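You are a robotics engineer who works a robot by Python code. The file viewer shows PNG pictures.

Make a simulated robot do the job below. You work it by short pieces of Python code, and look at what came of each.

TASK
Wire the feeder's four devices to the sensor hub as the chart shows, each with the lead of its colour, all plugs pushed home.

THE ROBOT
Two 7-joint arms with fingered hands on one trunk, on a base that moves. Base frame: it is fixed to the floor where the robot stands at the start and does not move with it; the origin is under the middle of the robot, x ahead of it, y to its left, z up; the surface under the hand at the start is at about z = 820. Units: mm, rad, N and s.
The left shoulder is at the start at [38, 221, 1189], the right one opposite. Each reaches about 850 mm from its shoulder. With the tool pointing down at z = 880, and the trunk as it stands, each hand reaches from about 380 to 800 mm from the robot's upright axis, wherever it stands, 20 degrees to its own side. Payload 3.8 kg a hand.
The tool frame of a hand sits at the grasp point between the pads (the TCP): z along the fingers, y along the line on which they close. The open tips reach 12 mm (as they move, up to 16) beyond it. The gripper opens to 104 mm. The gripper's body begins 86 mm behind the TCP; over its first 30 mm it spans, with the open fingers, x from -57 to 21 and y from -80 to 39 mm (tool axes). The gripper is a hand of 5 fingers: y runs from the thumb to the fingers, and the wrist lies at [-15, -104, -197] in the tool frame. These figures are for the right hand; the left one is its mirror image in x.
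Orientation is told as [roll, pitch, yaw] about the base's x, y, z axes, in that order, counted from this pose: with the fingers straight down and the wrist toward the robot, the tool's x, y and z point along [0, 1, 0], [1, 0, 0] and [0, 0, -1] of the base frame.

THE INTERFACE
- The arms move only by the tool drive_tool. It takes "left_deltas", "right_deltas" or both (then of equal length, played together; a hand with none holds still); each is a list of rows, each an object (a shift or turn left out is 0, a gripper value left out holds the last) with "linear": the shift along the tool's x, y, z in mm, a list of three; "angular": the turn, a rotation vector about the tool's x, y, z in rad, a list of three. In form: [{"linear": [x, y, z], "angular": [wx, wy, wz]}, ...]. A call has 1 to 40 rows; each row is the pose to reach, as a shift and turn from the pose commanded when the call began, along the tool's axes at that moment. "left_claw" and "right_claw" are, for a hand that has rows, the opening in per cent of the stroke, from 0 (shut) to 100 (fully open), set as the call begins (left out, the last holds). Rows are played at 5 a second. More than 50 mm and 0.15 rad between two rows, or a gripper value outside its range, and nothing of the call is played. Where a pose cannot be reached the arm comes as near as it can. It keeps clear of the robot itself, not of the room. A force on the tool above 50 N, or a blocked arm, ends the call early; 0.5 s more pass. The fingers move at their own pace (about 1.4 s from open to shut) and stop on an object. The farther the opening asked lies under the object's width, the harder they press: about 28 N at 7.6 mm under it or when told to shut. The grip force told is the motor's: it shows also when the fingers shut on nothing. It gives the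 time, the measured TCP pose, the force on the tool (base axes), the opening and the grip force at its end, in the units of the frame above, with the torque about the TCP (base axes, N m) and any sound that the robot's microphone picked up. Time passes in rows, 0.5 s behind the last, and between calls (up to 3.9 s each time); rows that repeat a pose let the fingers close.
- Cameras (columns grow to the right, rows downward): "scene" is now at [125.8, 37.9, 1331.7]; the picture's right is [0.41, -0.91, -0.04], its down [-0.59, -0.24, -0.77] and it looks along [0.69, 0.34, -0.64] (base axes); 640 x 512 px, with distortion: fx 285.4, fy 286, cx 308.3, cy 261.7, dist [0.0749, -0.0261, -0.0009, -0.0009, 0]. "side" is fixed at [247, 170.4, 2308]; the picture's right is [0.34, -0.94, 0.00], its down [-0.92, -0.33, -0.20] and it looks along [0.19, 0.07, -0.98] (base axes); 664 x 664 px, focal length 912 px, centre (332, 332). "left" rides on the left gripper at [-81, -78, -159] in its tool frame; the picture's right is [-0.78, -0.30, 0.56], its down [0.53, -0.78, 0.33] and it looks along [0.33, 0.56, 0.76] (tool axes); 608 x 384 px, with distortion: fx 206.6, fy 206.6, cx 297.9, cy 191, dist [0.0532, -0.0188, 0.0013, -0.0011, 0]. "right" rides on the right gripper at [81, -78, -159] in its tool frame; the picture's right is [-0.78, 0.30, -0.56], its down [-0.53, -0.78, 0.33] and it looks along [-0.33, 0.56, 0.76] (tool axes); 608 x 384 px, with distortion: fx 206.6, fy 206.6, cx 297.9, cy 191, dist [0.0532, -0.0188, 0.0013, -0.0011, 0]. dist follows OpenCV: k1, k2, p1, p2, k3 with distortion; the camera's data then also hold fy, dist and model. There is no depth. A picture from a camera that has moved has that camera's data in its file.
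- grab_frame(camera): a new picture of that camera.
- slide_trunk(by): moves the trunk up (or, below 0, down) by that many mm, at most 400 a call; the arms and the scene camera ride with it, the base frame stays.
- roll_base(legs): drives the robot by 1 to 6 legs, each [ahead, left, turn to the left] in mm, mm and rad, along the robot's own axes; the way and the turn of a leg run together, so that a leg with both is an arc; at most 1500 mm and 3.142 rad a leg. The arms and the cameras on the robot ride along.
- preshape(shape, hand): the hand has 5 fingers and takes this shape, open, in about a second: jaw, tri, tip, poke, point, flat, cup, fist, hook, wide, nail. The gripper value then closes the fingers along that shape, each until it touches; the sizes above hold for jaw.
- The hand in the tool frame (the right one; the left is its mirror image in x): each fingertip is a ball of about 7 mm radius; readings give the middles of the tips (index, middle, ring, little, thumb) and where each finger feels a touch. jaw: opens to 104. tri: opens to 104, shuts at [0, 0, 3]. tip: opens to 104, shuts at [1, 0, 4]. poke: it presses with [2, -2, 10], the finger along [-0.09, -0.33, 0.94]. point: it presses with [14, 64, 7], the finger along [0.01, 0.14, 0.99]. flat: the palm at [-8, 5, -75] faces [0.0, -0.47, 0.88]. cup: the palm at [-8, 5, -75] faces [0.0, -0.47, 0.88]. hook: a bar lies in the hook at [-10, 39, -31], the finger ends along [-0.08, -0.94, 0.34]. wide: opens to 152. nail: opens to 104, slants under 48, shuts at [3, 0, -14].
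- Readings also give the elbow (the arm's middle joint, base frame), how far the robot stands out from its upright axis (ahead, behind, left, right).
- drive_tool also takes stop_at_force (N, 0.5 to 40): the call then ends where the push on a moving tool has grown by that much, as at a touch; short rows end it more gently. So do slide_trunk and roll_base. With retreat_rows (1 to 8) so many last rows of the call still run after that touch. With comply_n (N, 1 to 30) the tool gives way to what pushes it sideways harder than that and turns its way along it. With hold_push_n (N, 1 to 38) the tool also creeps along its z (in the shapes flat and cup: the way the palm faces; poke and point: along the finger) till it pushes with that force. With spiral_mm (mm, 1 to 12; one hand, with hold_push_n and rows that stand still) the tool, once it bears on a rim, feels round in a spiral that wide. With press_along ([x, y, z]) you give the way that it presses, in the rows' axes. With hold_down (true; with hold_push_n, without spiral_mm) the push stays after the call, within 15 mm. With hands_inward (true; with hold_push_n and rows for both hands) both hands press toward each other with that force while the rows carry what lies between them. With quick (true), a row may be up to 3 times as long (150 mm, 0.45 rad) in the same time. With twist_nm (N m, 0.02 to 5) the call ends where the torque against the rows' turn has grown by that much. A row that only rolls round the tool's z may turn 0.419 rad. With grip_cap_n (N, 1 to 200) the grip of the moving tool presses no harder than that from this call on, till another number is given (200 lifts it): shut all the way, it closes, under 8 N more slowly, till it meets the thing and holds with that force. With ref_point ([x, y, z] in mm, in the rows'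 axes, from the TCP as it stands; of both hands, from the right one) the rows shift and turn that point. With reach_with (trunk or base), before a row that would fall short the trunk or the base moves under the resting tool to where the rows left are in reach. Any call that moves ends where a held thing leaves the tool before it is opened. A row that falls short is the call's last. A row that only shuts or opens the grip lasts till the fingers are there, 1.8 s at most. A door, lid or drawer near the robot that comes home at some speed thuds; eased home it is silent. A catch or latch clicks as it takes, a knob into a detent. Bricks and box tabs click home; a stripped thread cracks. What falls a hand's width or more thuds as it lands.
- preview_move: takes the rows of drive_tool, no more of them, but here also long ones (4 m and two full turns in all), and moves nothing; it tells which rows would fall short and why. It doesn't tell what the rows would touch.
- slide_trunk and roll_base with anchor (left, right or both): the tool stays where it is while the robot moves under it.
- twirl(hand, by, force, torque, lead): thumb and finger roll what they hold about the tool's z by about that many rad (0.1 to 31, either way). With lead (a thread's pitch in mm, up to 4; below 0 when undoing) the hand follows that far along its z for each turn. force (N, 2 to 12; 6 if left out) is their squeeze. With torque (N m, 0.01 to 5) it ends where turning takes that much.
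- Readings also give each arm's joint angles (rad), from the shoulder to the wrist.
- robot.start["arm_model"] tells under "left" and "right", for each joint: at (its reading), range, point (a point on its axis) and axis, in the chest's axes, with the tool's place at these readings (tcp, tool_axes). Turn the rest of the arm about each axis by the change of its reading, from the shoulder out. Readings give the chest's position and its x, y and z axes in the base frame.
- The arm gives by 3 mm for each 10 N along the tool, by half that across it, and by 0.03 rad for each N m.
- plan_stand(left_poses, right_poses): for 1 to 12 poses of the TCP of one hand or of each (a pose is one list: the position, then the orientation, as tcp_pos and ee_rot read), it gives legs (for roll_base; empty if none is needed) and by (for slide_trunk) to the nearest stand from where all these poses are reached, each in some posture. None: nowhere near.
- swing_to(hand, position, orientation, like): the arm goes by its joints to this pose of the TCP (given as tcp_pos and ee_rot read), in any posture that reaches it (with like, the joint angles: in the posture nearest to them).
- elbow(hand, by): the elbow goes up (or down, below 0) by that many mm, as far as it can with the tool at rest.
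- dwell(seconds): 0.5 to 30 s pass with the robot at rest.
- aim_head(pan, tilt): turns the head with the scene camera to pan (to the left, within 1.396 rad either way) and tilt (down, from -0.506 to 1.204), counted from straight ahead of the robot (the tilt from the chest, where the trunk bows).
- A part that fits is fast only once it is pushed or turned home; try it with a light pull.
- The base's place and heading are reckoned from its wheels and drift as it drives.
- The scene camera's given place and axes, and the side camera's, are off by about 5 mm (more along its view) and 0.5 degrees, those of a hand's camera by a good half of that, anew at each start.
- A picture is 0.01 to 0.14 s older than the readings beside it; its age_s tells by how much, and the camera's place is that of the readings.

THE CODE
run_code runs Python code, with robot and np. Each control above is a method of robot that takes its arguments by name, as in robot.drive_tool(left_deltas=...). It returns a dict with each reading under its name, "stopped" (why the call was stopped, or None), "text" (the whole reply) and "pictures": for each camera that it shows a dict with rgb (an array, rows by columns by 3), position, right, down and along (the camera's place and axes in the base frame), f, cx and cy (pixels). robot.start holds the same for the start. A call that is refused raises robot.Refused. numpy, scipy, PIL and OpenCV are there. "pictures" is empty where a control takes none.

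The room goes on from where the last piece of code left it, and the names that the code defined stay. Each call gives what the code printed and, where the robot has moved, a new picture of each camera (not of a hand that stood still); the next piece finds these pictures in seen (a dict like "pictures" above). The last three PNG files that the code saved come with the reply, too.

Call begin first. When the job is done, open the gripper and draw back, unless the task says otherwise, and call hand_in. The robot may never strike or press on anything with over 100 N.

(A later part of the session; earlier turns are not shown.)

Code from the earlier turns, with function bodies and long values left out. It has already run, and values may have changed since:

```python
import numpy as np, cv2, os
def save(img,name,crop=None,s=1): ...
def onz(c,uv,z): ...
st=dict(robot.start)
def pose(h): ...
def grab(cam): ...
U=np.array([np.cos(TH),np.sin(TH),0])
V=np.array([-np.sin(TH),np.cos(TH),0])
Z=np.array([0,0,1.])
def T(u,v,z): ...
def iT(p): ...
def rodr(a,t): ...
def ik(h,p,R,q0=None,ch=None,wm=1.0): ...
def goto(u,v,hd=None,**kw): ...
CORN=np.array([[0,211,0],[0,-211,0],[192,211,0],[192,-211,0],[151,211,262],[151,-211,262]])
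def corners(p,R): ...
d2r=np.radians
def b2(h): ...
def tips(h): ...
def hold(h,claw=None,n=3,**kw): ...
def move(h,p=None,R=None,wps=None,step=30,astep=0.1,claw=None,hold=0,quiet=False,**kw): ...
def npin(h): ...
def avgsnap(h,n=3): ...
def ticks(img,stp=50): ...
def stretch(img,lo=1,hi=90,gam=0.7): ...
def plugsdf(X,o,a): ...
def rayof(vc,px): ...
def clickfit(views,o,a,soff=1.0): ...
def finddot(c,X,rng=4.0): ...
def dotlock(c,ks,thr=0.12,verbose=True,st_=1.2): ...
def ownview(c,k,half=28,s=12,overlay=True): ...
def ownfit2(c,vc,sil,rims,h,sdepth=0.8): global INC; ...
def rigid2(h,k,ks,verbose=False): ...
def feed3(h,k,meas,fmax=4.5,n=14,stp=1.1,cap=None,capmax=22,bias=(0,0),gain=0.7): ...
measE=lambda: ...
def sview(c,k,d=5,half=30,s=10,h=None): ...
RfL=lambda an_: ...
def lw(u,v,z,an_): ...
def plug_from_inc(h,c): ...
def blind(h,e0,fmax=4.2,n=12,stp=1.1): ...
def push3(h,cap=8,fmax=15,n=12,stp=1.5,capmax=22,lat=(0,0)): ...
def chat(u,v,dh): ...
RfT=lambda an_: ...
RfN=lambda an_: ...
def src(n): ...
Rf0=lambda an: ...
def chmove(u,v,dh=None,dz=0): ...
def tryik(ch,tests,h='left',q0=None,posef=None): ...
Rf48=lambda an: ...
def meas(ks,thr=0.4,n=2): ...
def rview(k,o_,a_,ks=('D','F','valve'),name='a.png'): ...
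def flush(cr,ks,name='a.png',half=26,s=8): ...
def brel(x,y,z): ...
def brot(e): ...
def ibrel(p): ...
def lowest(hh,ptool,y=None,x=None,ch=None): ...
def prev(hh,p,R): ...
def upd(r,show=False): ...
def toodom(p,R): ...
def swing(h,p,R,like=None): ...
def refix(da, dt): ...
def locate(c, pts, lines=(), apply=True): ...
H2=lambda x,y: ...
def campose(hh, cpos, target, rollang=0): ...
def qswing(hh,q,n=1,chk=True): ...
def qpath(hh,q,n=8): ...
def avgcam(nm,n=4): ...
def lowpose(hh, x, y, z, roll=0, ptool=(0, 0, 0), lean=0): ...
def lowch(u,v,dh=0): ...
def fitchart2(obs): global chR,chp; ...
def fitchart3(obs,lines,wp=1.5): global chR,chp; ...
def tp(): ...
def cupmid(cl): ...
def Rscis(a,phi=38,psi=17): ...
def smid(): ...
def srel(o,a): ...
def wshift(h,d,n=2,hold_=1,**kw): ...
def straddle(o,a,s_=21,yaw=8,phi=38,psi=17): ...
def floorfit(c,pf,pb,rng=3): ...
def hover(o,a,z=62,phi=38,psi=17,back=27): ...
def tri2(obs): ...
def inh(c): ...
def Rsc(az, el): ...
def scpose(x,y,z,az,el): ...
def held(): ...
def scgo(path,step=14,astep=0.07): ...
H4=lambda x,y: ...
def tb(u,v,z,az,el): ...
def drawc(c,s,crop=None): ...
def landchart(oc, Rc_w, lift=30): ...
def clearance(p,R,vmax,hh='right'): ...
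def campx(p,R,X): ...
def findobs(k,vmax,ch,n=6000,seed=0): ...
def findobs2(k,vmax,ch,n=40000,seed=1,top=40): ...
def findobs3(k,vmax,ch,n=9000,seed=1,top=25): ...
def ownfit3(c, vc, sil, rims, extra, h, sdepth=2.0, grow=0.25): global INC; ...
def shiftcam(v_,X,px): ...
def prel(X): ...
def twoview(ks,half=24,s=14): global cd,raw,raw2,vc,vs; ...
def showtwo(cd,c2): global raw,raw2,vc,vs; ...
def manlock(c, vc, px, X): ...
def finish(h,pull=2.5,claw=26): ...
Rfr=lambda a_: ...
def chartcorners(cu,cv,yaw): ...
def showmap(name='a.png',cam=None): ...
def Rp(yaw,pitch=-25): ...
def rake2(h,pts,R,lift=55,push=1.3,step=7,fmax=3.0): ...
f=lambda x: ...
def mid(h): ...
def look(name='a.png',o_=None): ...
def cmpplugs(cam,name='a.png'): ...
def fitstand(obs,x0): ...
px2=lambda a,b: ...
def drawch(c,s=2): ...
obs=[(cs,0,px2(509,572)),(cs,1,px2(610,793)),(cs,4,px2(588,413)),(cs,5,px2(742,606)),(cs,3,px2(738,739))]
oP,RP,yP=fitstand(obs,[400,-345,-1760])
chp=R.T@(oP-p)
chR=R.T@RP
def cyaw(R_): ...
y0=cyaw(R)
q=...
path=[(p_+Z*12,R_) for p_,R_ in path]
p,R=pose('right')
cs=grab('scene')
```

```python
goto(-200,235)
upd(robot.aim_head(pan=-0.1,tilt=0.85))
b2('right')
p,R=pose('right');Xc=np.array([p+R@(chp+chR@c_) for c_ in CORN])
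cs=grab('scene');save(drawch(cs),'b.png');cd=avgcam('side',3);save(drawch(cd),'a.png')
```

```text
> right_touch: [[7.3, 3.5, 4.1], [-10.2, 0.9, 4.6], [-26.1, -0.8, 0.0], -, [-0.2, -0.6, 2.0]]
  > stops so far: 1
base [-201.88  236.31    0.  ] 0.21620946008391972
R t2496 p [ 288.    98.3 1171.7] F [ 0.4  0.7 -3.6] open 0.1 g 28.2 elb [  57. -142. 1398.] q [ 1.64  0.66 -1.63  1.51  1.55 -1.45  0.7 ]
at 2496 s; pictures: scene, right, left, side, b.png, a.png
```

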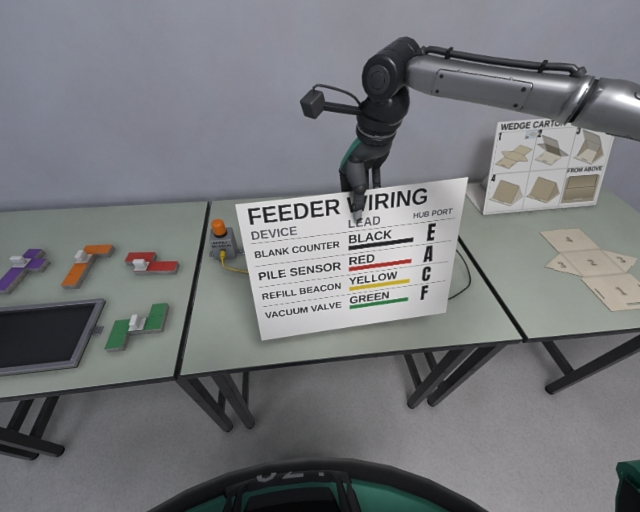

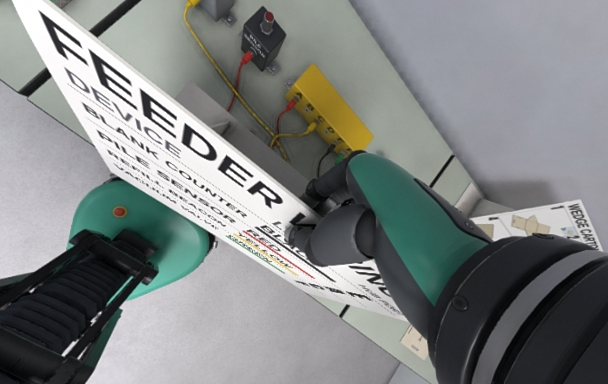

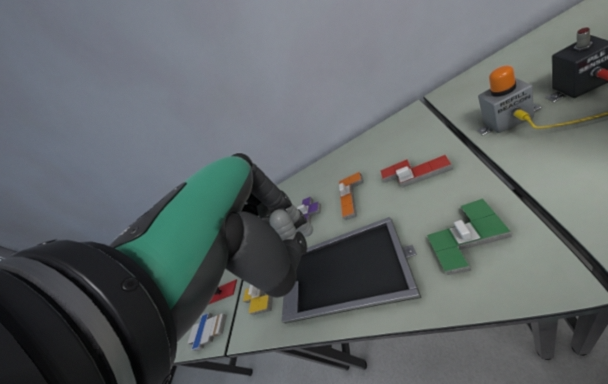

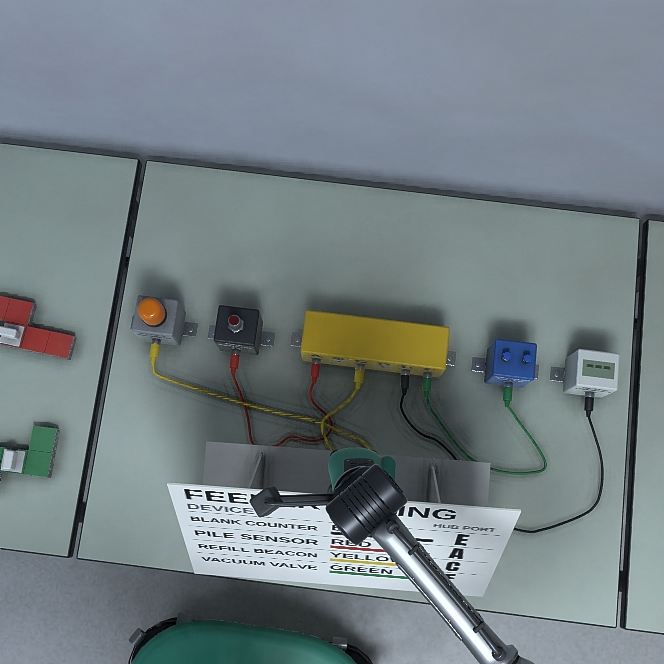

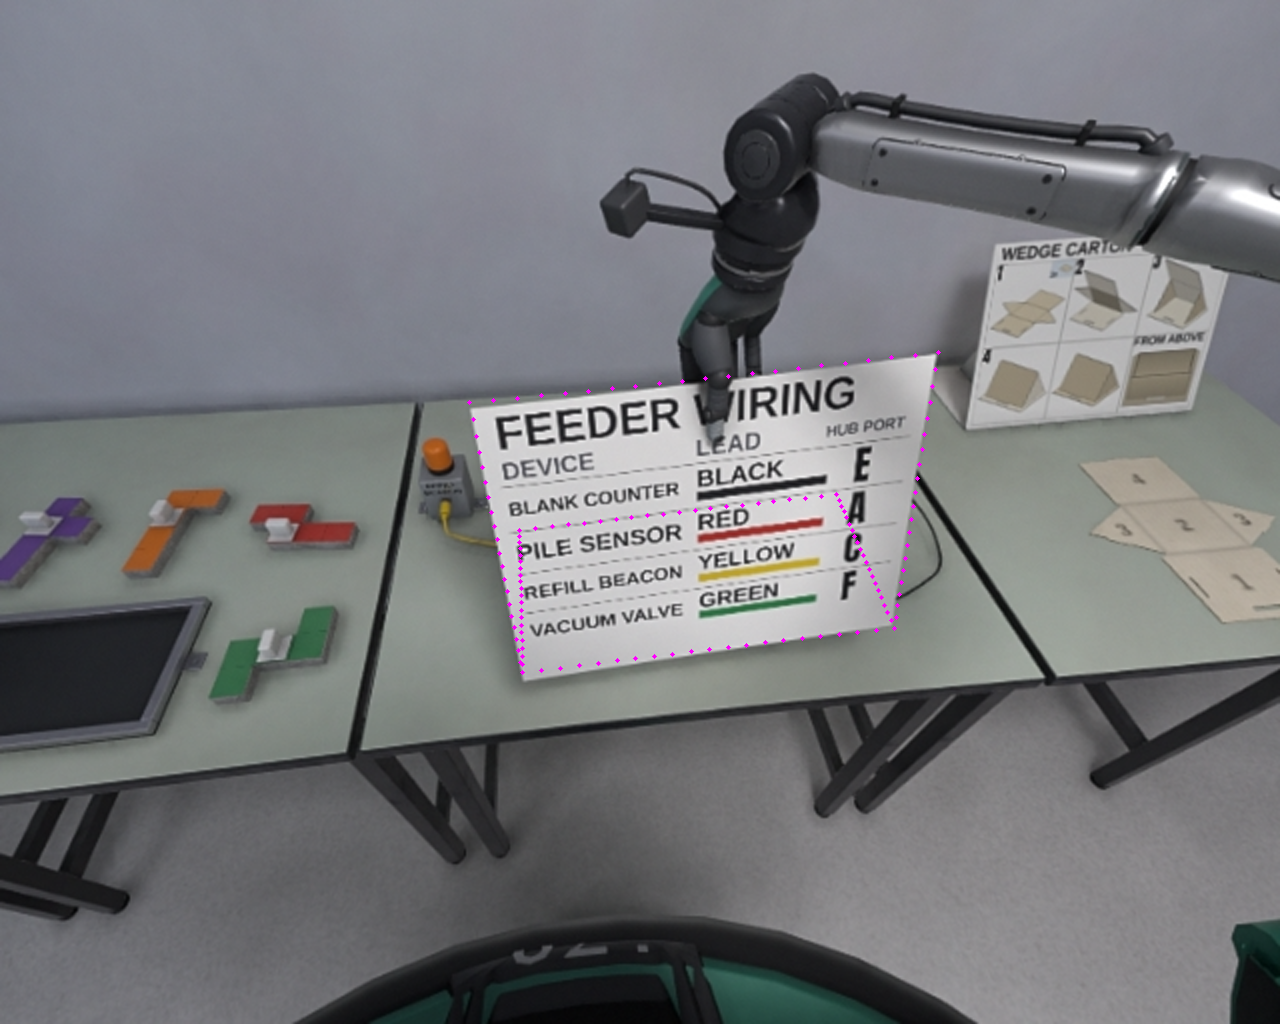

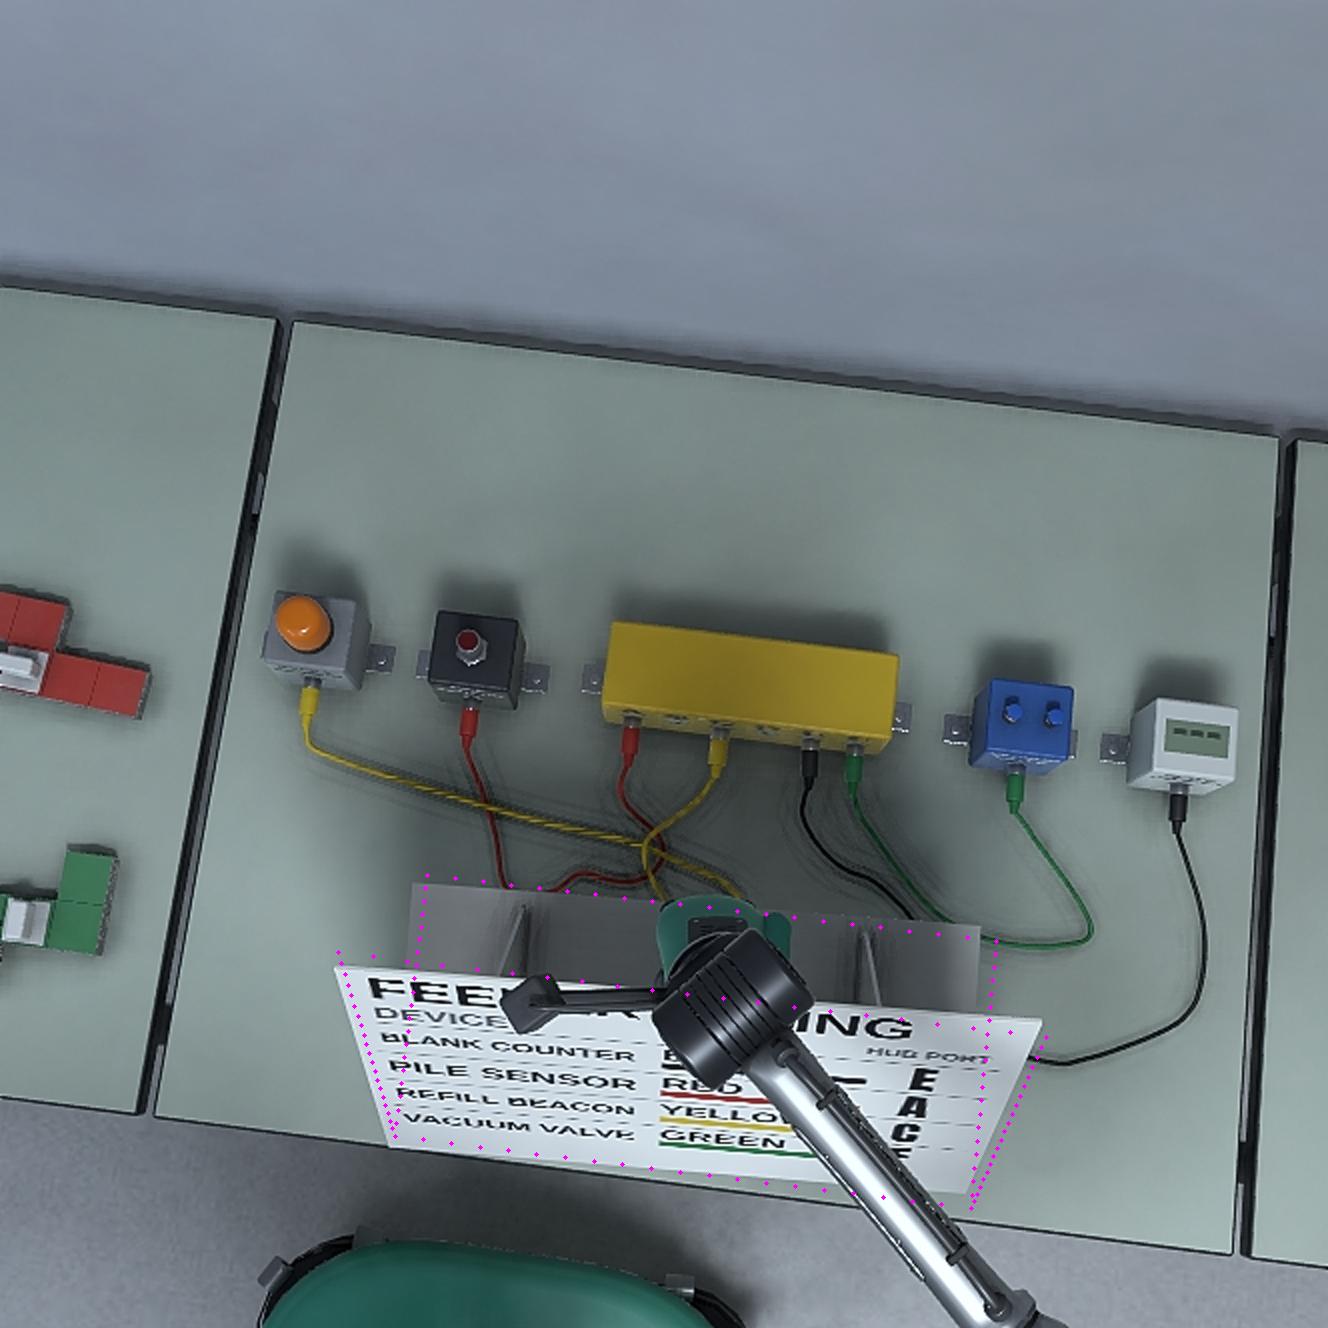

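```python
FLc=onz(cd,px2(154,1116),820);FRc=onz(cd,px2(1232,1253),820);RLc=onz(cd,px2(293,321),820)
print(iT(FLc),iT(FRc),iT(RLc))
locate(cs,[(px2(360,749),FLc),(px2(1043,685),FRc),(px2(423,404),RLc)],apply=True)
cs=grab('scene')
fitchart2([(cs,0,px2(523,680)),(cs,1,px2(893,625)),(cs,4,px2(471,408)),(cs,5,px2(935,354)),(cd,4,px2(335,967)),(cd,5,px2(1041,1021)),(cd,0,px2(388,1146)),(cd,1,px2(966,1193)),(cd,2,px2(414,883)),(cd,3,px2(980,926))])
```

```text
[172.72 505.55 820.  ] [ 173.77 -348.33  820.  ] [847.21 506.   820.  ]
fix [10.8  0.4  4.9] res [ 4.8 -4.4 -1.8  3.8 -3.   0.5]
base now [-191.  234.    0.] -0.003
res [-2.   2.5 -0.9  3.3 -2.2  0.5  0.5  1.8 -0.1 -2.3  2.1 -1.8  0.8 -0.   0.9 -0.2 -0.8 -0.3  1.6 -0.2 -3.6  0.1  0.6]
rpy [-1.  -6.4  2.8]
[[ 181.  302.  930.]
 [ 200. -120.  937.]
 [ 371.  311.  951.]
 [ 391. -111.  959.]
 [ 301.  312. 1207.]
 [ 321. -110. 1214.]]
at 2497 s; pictures: scene, side
```

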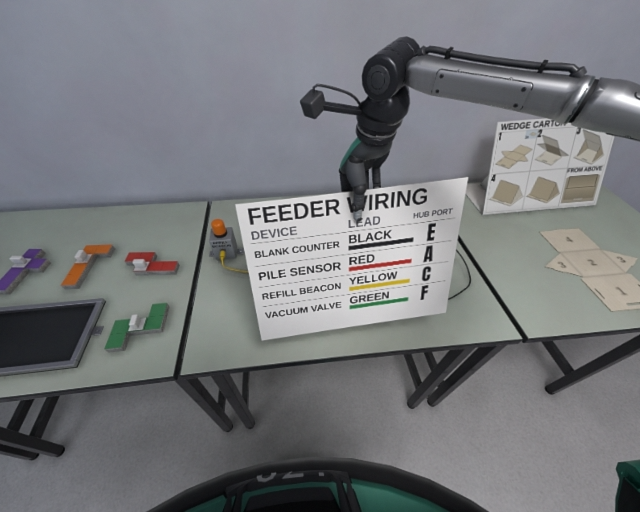

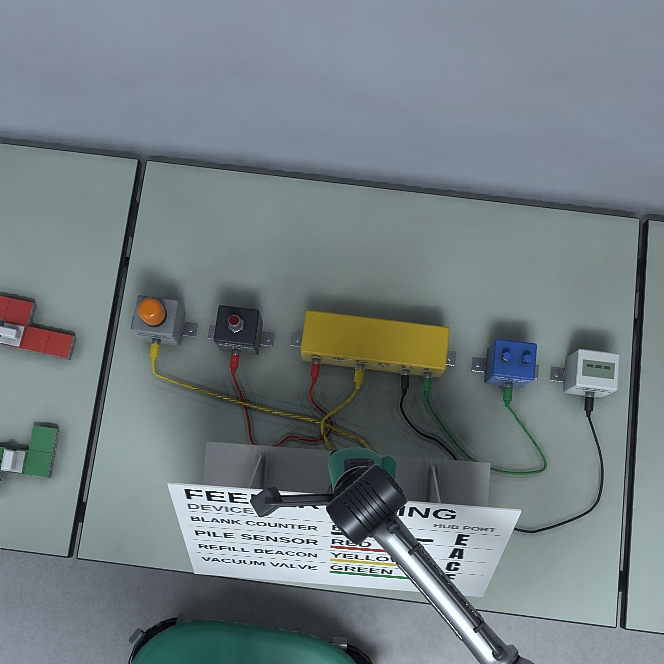

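```python
oL,RL=chartcorners(269,114,-0.5)
p1,R1,pfin=landchart(oL,RL)
print(iT(p1).round(1),iT(pfin).round(1),corners(p1,R1).tolist())
q,e1,e2,m=ik('right',p1,R1);print(q.round(2),e1,m)
r=move('right',wps=[(p1+Z*70,R1),(p1+Z*22,R1)],step=8,astep=0.03,hold=3)
p,R=pose('right');Xc=np.array([p+R@(chp+chR@c_) for c_ in CORN])
cs=grab('scene');save(drawch(cs),'b.png');cd=avgcam('side',3);save(drawch(cd)[700:1328,200:1328],'a.png')
```

```text
[ 281.6  112.  1058.1] [ 307.8  111.8 1044.8] [[175.0, 326.0, 820.0], [171.0, -96.0, 820.0], [366.0, 324.0, 842.0], [362.0, -98.0, 842.0], [295.0, 325.0, 1097.0], [292.0, -97.0, 1097.0]]
[ 1.33  0.65 -1.53  1.54  1.3  -1.34  0.81] 0.0003269558608889877 0.6661349663519929
R t2500 p [ 282.   112.7 1078.4] F [ 0.4  0.1 -3.2] open 0.1 g 27.6 elb [  67. -143. 1361.] q [ 1.5   0.66 -1.7   1.56  1.43 -1.28  0.83]
at 2500 s; pictures: scene, right, side, b.png, a.png
```

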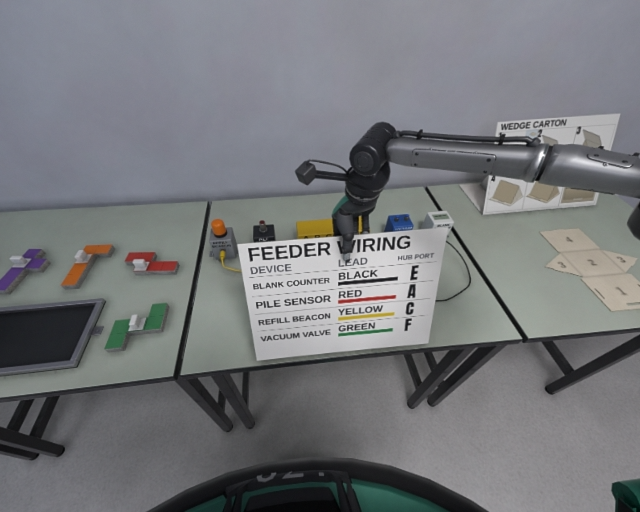

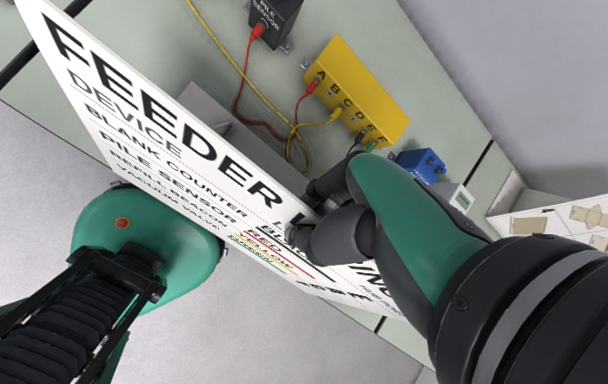

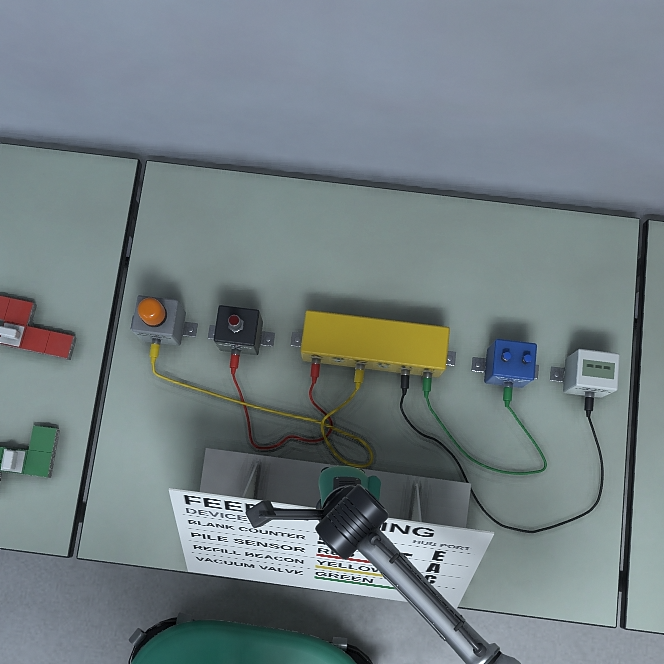

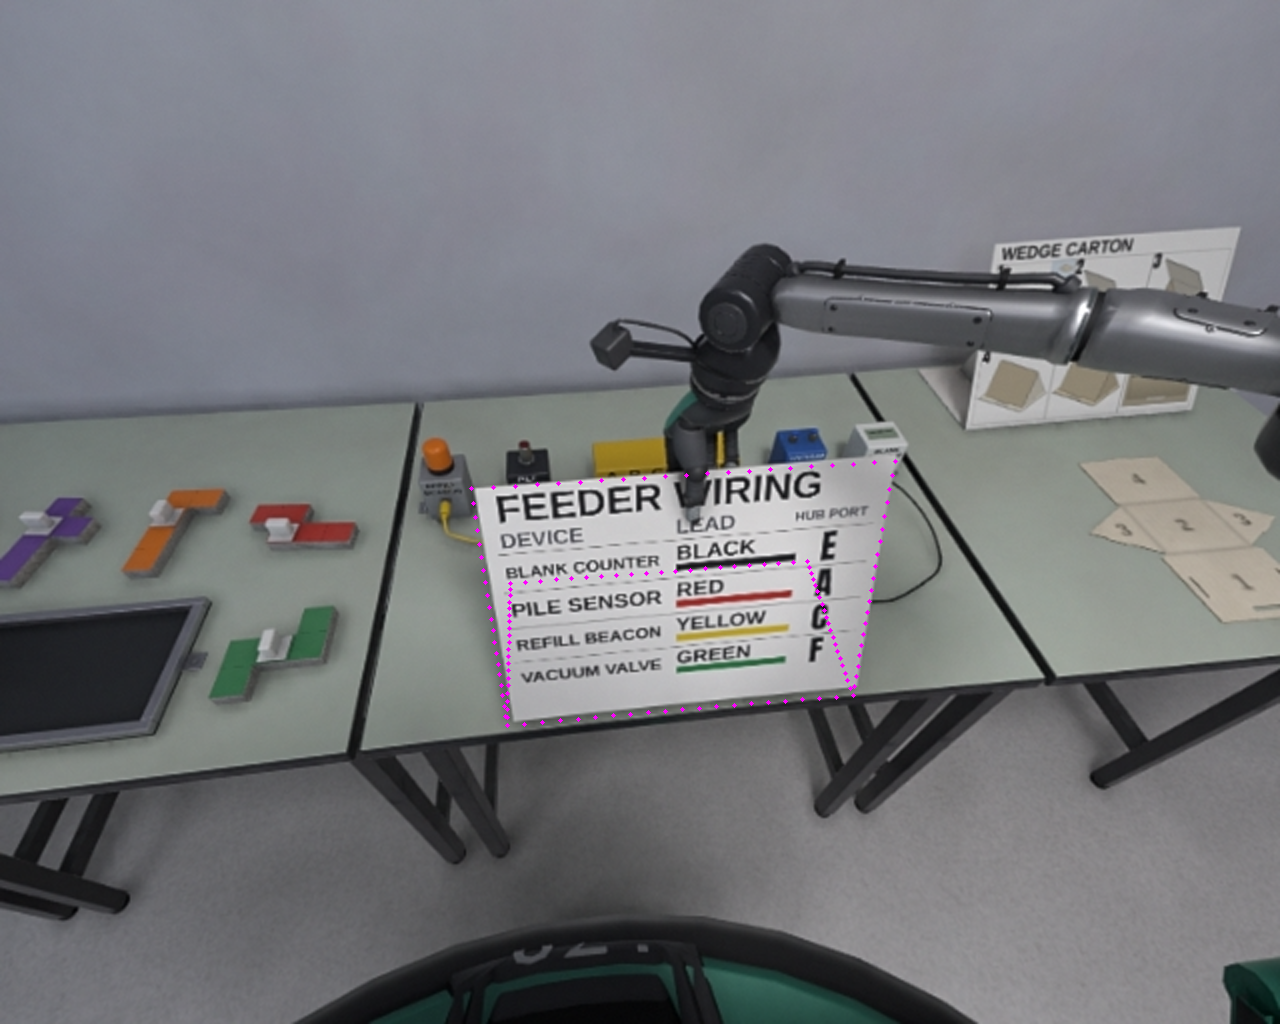

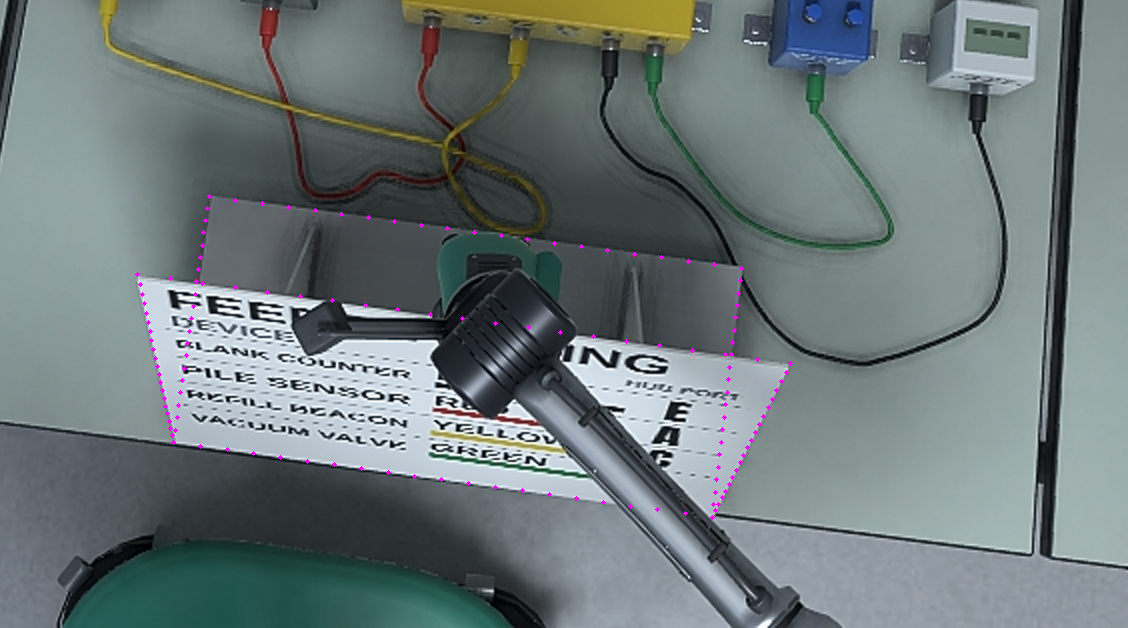

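```python
dd=-3*U+3*V
r=move('right',p1+dd+Z*5,R1,step=4,hold=1)
r=move('right',p1+dd-Z*3,R1,step=1.5,hold=2,stop_at_force=1.5)
print(iT(st['right_wrist_force']).round(1))
p,R=pose('right');dz=p[2]-p1[2];print('dz',dz)
for t_ in (0.33,0.66,1.0):
    r=move('right',p1+dd+(pfin-p1)*t_+Z*min(max(dz,-3),3),R1,step=2.5,hold=2,stop_at_force=5);print(iT(st['right_wrist_force']).round(1))
    if r['stopped']:break
cs=grab('scene');cd=avgcam('side',3);Xc=np.array([oL+dd+RL@c_ for c_ in CORN]);save(drawch(cs),'b.png');save(drawch(cd)[700:1328,200:1328],'a.png')
```

```text
R t2501 p [ 277.9  116.5 1064.7] F [-0.3 -0.3 -3.2] open 0.1 g 28.1 elb [  66. -145. 1353.] q [ 1.47  0.65 -1.71  1.57  1.41 -1.26  0.85]
STOPPED: stopped in row 6 (right hand): the force on the tool changed by as much as was asked; the commanded pose now lies on the row's line, as far along as the tool got
R t2503 p [ 278.7  113.9 1060.5] F [-0.9 -0.2 -3.5] open 0.1 g 28.0 elb [  69. -140. 1351.] q [ 1.46  0.65 -1.71  1.55  1.4  -1.25  0.84]
[-0.9 -0.2 -3.5]
dz 2.3721161699081676
R t2504 p [ 287.6  116.1 1055.6] F [-0.   0.3 -1.8] open 0.1 g 28.2 elb [  71. -135. 1349.] q [ 1.46  0.62 -1.71  1.5   1.4  -1.25  0.82]
[-0.   0.3 -1.8]
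R t2506 p [ 295.2  114.2 1051.1] F [-1.2  0.6 -1.6] open 0.1 g 28.5 elb [  71. -130. 1350.] q [ 1.44  0.61 -1.7   1.46  1.41 -1.24  0.79]
[-1.2  0.6 -1.6]
R t2507 p [ 305.3  115.6 1049.1] F [-0.2 -0.9 -1.3] open 0.1 g 28.1 elb [  76. -125. 1343.] q [ 1.44  0.58 -1.7   1.4   1.42 -1.24  0.76]
[-0.2 -0.9 -1.3]
at 2507 s; pictures: scene, right, side, b.png, a.png
```

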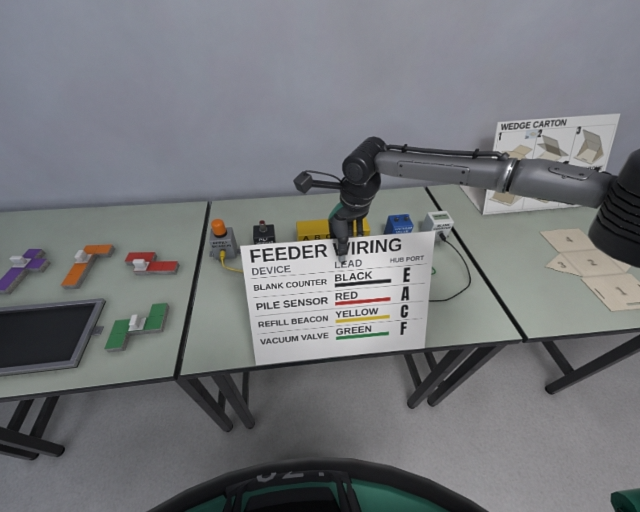

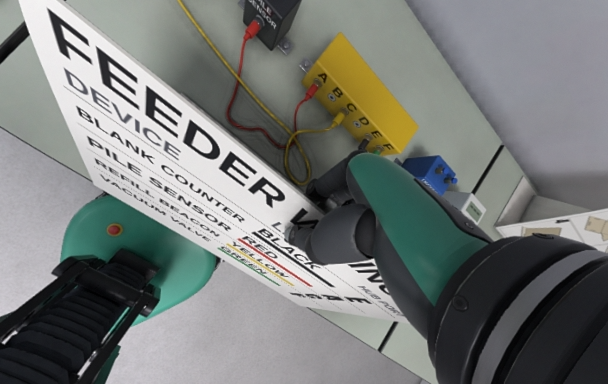

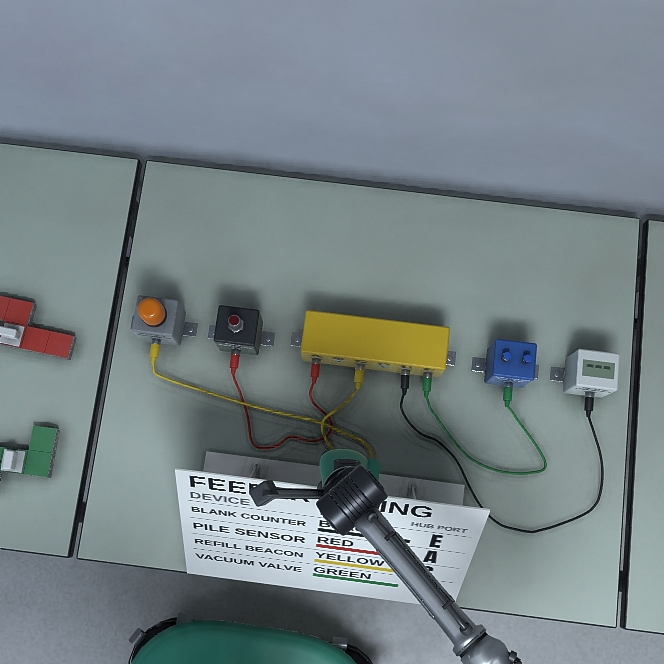

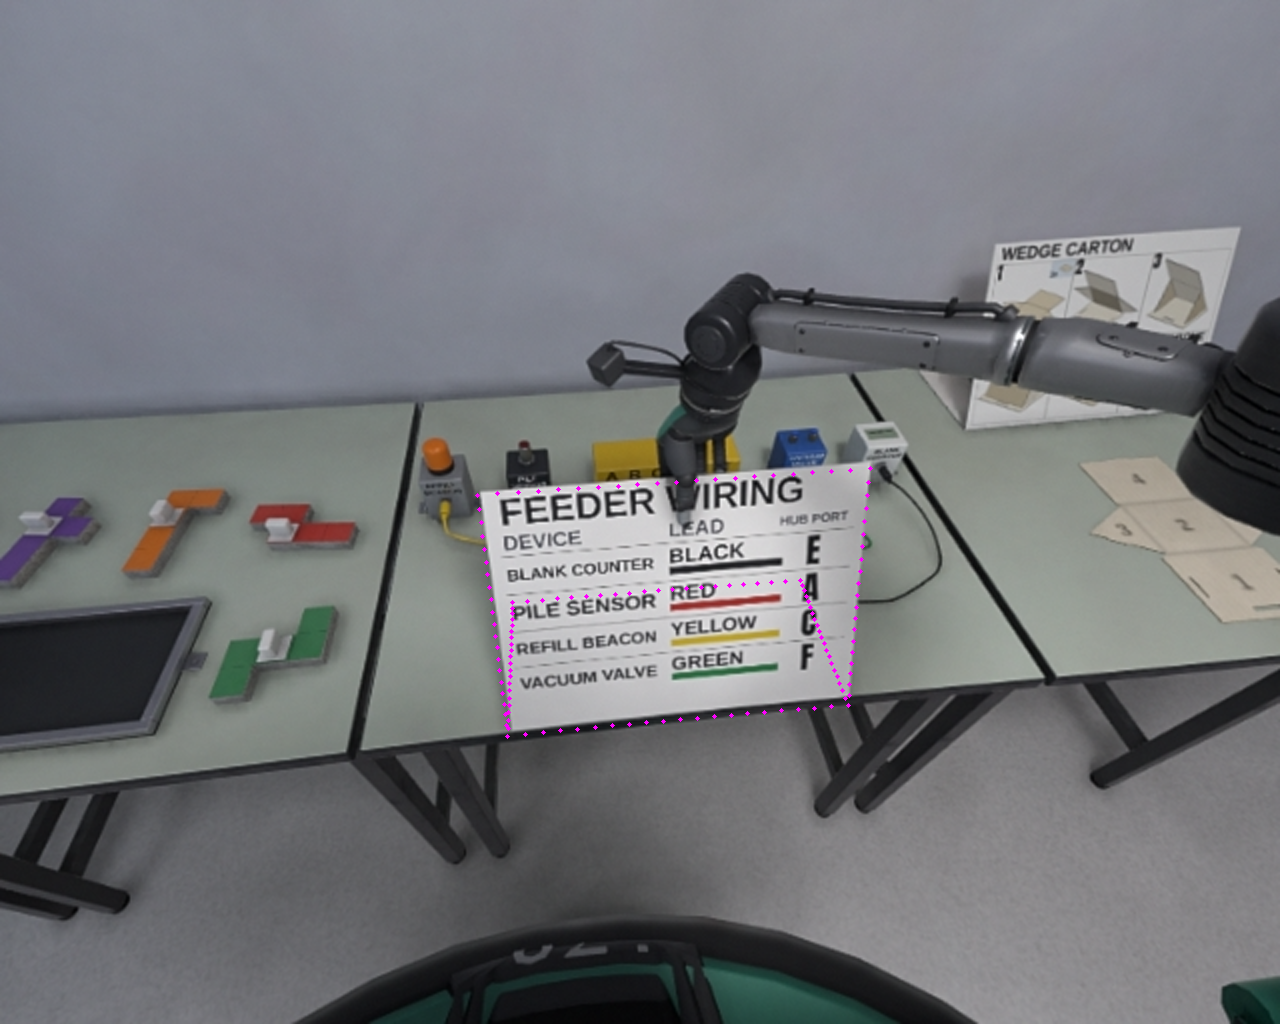

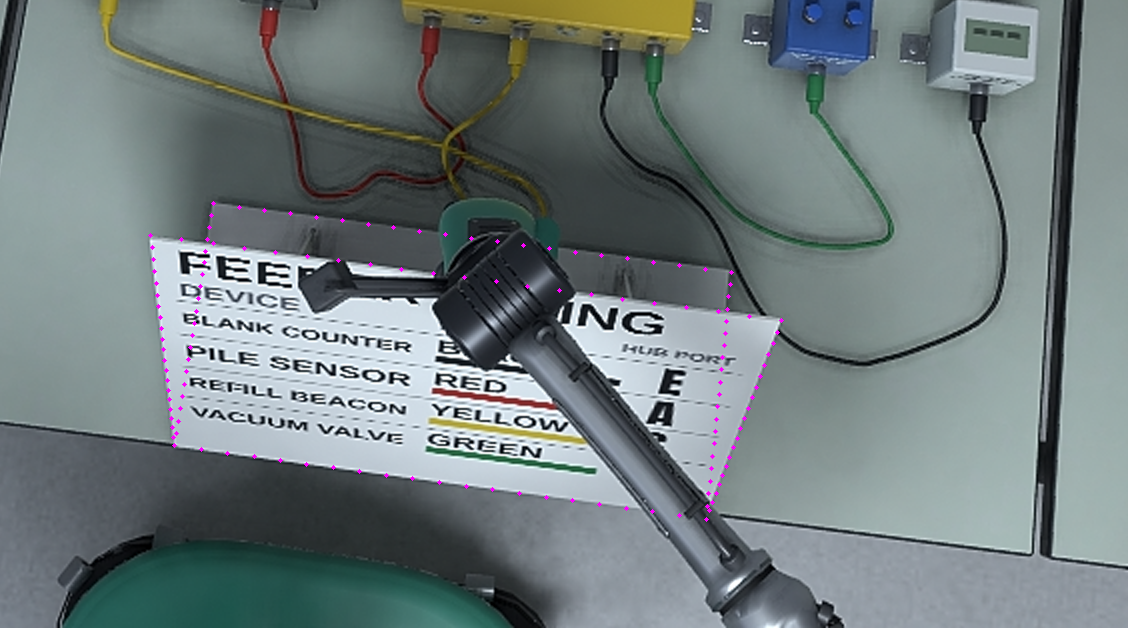

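```python
for i in range(3):
    r=wshift('right',U*1.5-Z*1.2,1,2);F=iT(st['right_mean force']);print(F.round(1))
    if F[2]>-0.3:break
r=hold('right',10,5);b2('right')
r=hold('right',50,5);b2('right')
p,R=pose('right')
r=move('right',p-R[:,2]*85,R,step=9,stop_at_force=2.5)
cs=grab('scene');cd=avgcam('side',3);save(drawch(cs),'b.png');save(drawch(cd)[700:1328,200:1328],'a.png')
```

```text
[ 0.4 -0.3 -0.8]
[-0.4 -0.4  2.2]
R t2512 p [ 308.8  116.5 1047. ] F [ 0.2  0.2 -0.3] open 9.7 g 0.0 elb [  78. -124. 1341.] q [ 1.43  0.57 -1.7   1.39  1.42 -1.24  0.76]
R t2514 p [ 308.8  116.5 1047. ] F [-1.4  0.6 -0.2] open 50.4 g 0.0 elb [  78. -124. 1341.] q [ 1.43  0.57 -1.7   1.39  1.42 -1.24  0.76]
R t2518 p [ 349.7  118.1 1120.4] F [-0.5  0.4  0.6] open 50.4 g 0.1 elb [  93.  -98. 1367.] q [ 1.52  0.48 -1.61  1.2   1.49 -1.37  0.64]
at 2518 s; pictures: scene, right, side, b.png, a.png
```

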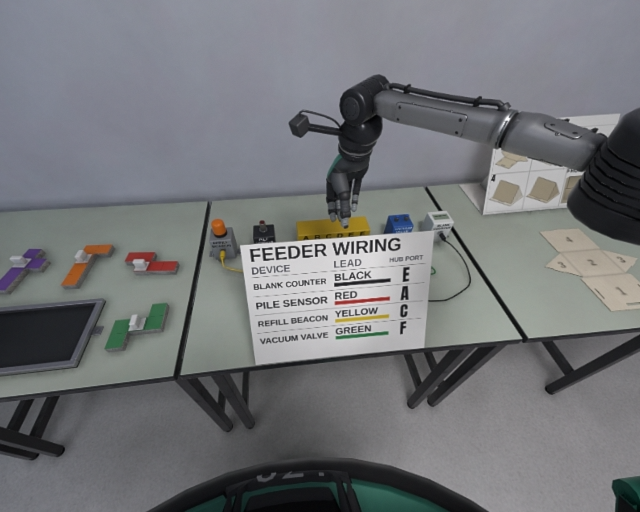

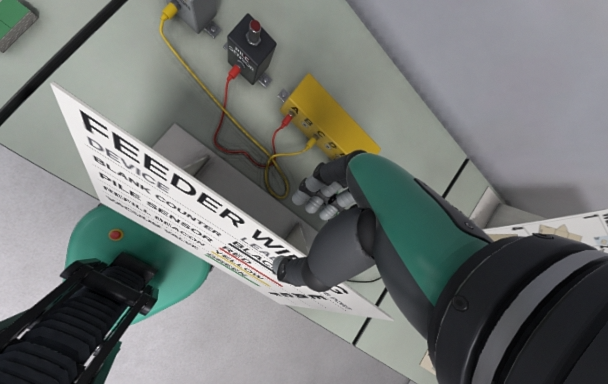

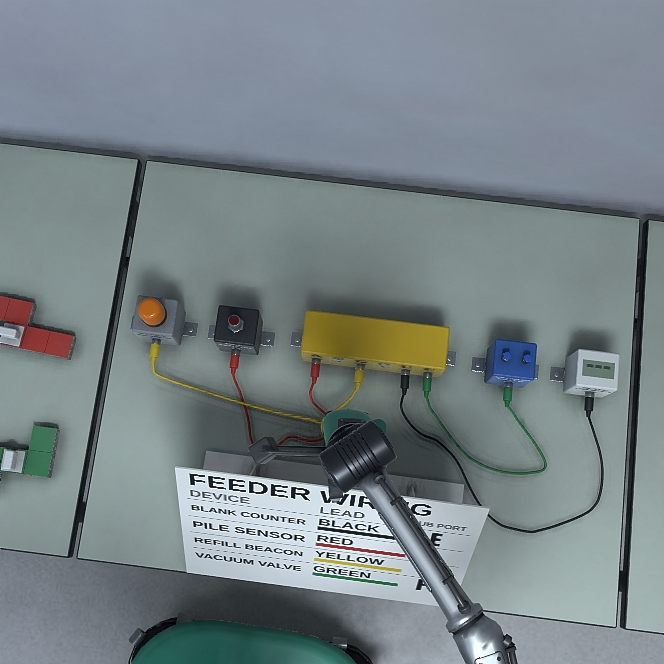

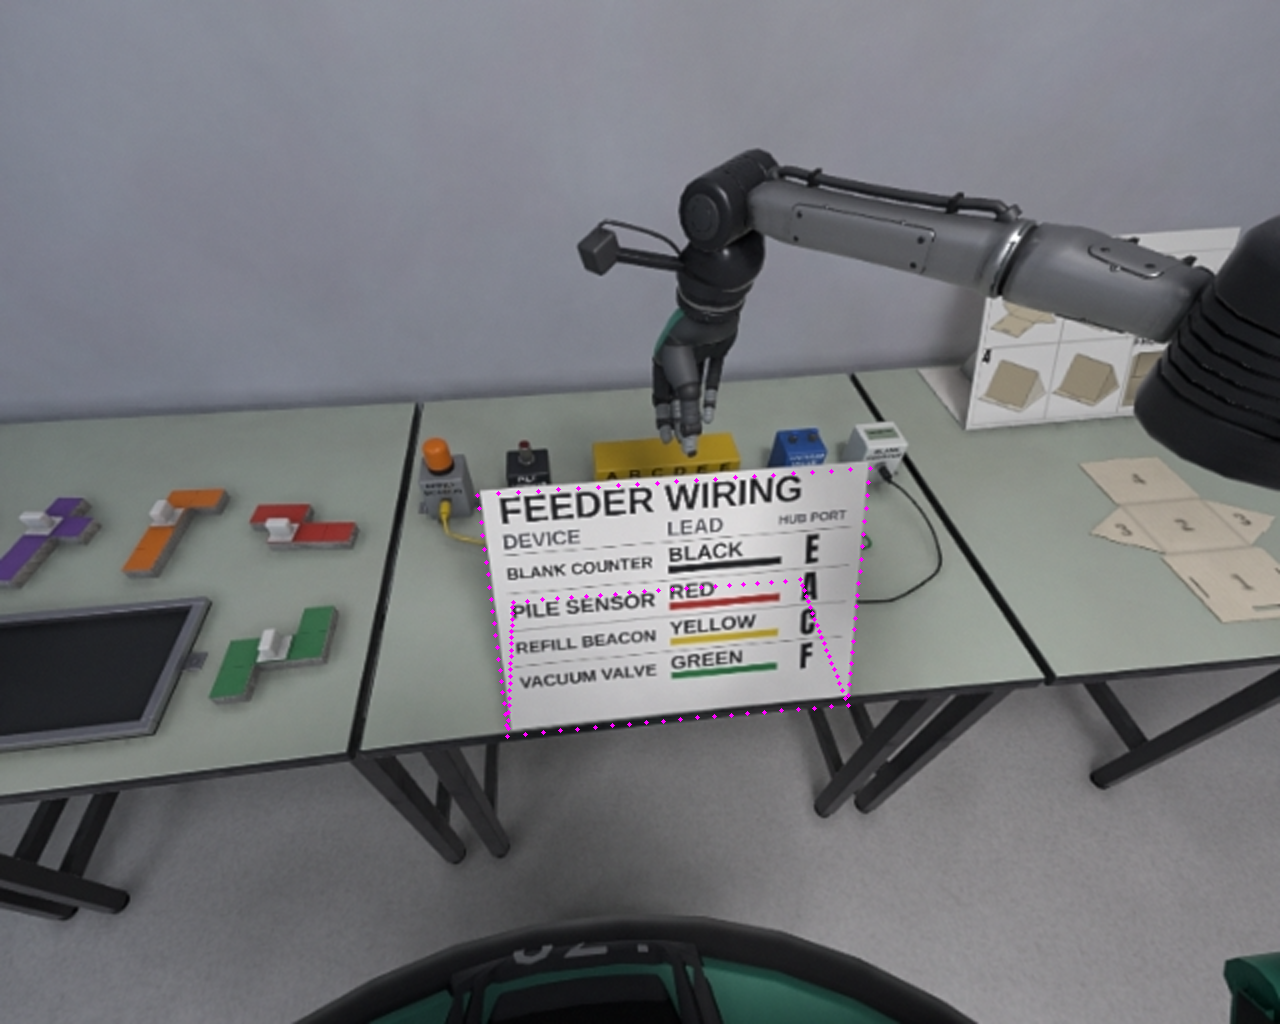

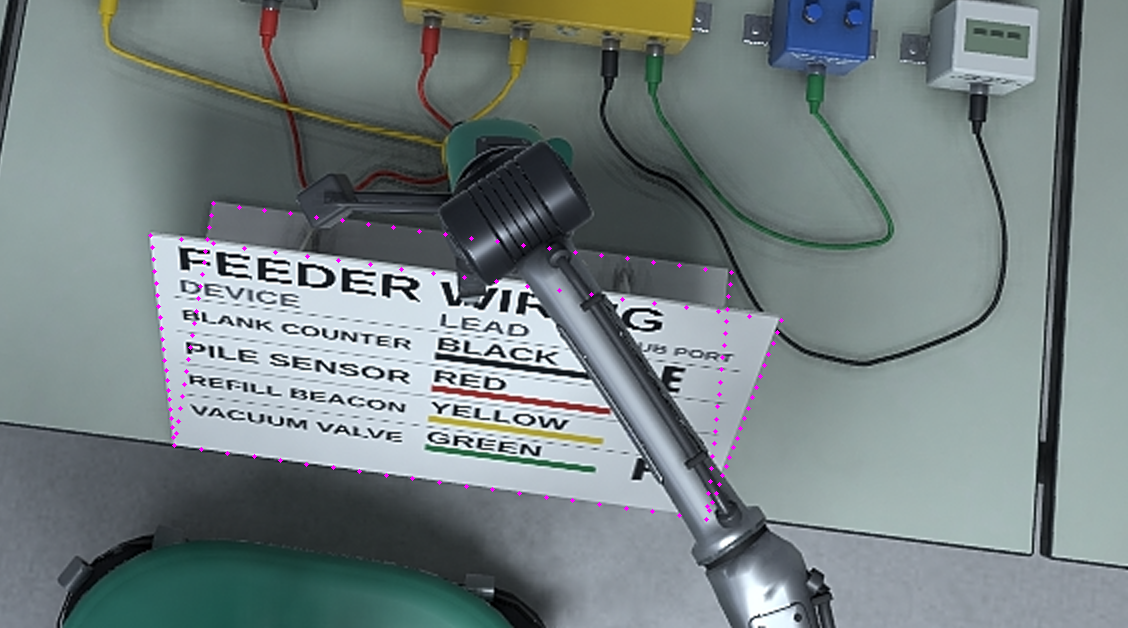

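```python
p,R=pose('right')
r=move('right',wps=[(p+Z*70,R),(T(270,-60,1200),Rp(5,-10))],step=22)
goto(-330,110)
upd(robot.preshape(shape='poke',hand='right'))
b2('right');b2('left')
BALL={'right':np.array([2.6,0.3,3.4]),'left':np.array([-2.6,0.3,3.4])}
RPu={'right':Rp(15,-30),'left':Rp(-15,-30)}
ch=chmove(-330,110,None,-160)
for hh,v_ in (('left',240),('right',-10)):
    q=None
    for u_,z_ in ((130,1000),(150,842),(270,842)):
        q,e1,e2,m=ik(hh,T(u_,v_,z_)-RPu[hh]@BALL[hh],RPu[hh],q,ch);print(hh,q.round(2),round(e1,1),round(m,2))
```

```text
R t2521 p [ 269.9  -62.6 1200.9] F [-0.6 -0.5  0.5] open 50.4 g 0.0 elb [-137. -280. 1386.] q [ 1.53  1.51 -1.56  2.22  0.97 -0.92  0.83]
  > stops so far: 1
base [-322.78  107.57    0.  ] 0.22415857082877683
R t2525 p [ 133.5 -182.  1202.5] F [ 0.3  0.1 -0.5] open 0.0 g 0.1 elb [-269. -402. 1384.] q [ 1.53  1.51 -1.56  2.22  0.98 -0.92  0.83]
L t2525 p [  33.   634.8 1176.1] F [ 0.3 -0.5  0.6] open 0.0 g 0.1 elb [-431.  590. 1462.] q [ 1.03  2.15 -1.44  2.15  0.85 -0.23  0.89]
left [ 0.66  1.13 -1.01  2.35  0.09 -0.93  1.2 ] 0.0 0.16
left [ 0.31  0.88 -0.95  1.96 -0.37 -0.65  1.31] 0.0 0.56
left [ 0.46  0.57 -0.78  1.51 -0.02 -0.47  0.82] 0.0 0.97
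right [ 0.71  1.13 -1.06  2.35  0.08 -0.94  1.22] 0.0 0.16
right [ 0.32  0.87 -0.97  1.96 -0.37 -0.66  1.31] 0.0 0.56
right [ 0.48  0.57 -0.81  1.51 -0.04 -0.47  0.86] 0.0 0.97
at 2525 s; pictures: scene, right, left, side
```

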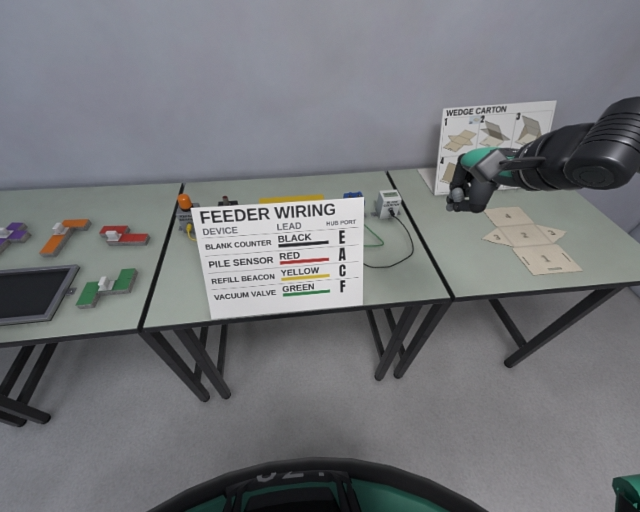

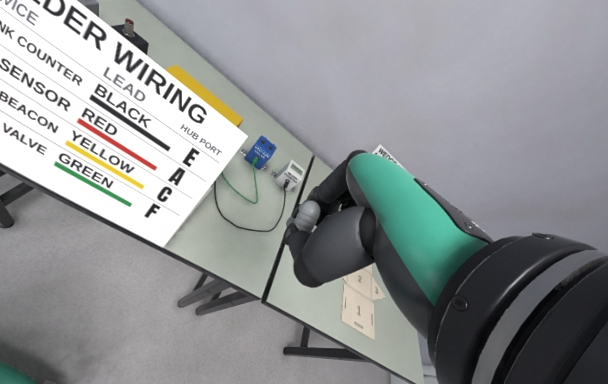

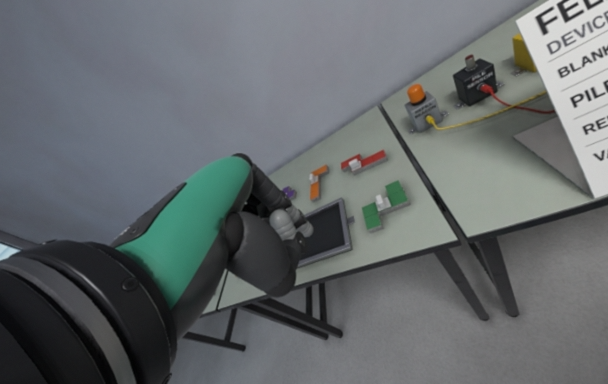

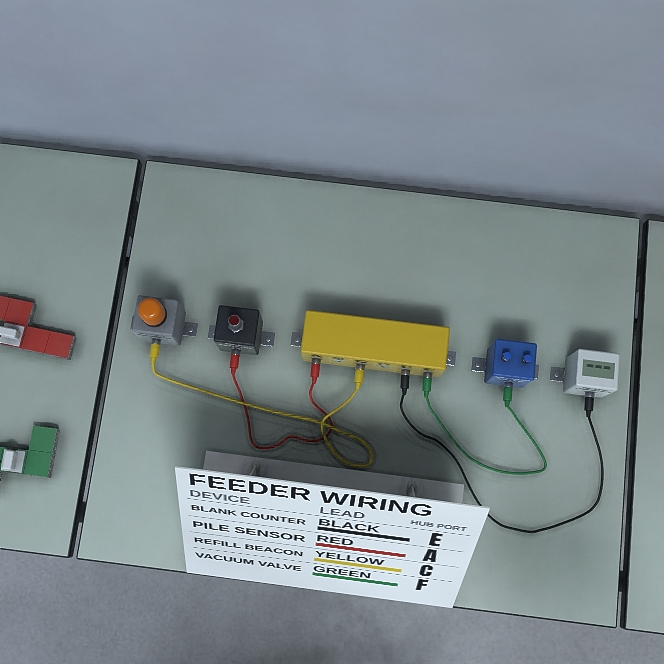

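```python
upd(robot.slide_trunk(by=-160));print(st['chest position'])
def ballp(hh): p,R=pose(hh);return p+R@BALL[hh]
def tob(hh,u_,v_,z_): return T(u_,v_,z_)-RPu[hh]@BALL[hh],RPu[hh]
move('right',wps=[tob('right',135,-80,960),tob('right',135,-12,880)],step=22)
move('left',wps=[tob('left',120,420,980),tob('left',135,248,880)],step=22)
upd(robot.aim_head(pan=0,tilt=0.75))
cs=grab('scene');cd=avgcam('side',3);save(drawch(cs),'b.png')
print(iT(ballp('left')).round(1),iT(ballp('right')).round(1),[iT(tips(hh)[0]).round(1) for hh in ('left','right')])
```

```text
[-353.7825204391002, 31.892041134355466, 1227.8]
R t2531 p [134.  -14.2 880.1] F [ 0.2  1.2 -0.1] open 0.0 g 0.0 elb [-212. -350. 1077.] q [ 0.51  1.04 -1.14  2.18 -0.36 -0.82  1.43]
L t2535 p [132.9 249.7 882.5] F [ 0.1  0.2 -0.9] open 0.0 g 0.0 elb [-144.  575. 1174.] q [ 1.41  1.08 -2.1   2.19 -0.43 -0.93  1.91]
[135.  246.6 878.4] [135.3 -11.2 877.3] [array([134.7, 247.5, 877.8]), array([134.5, -11.7, 876.8])]
at 2536 s; pictures: scene, right, left, side, b.png
```

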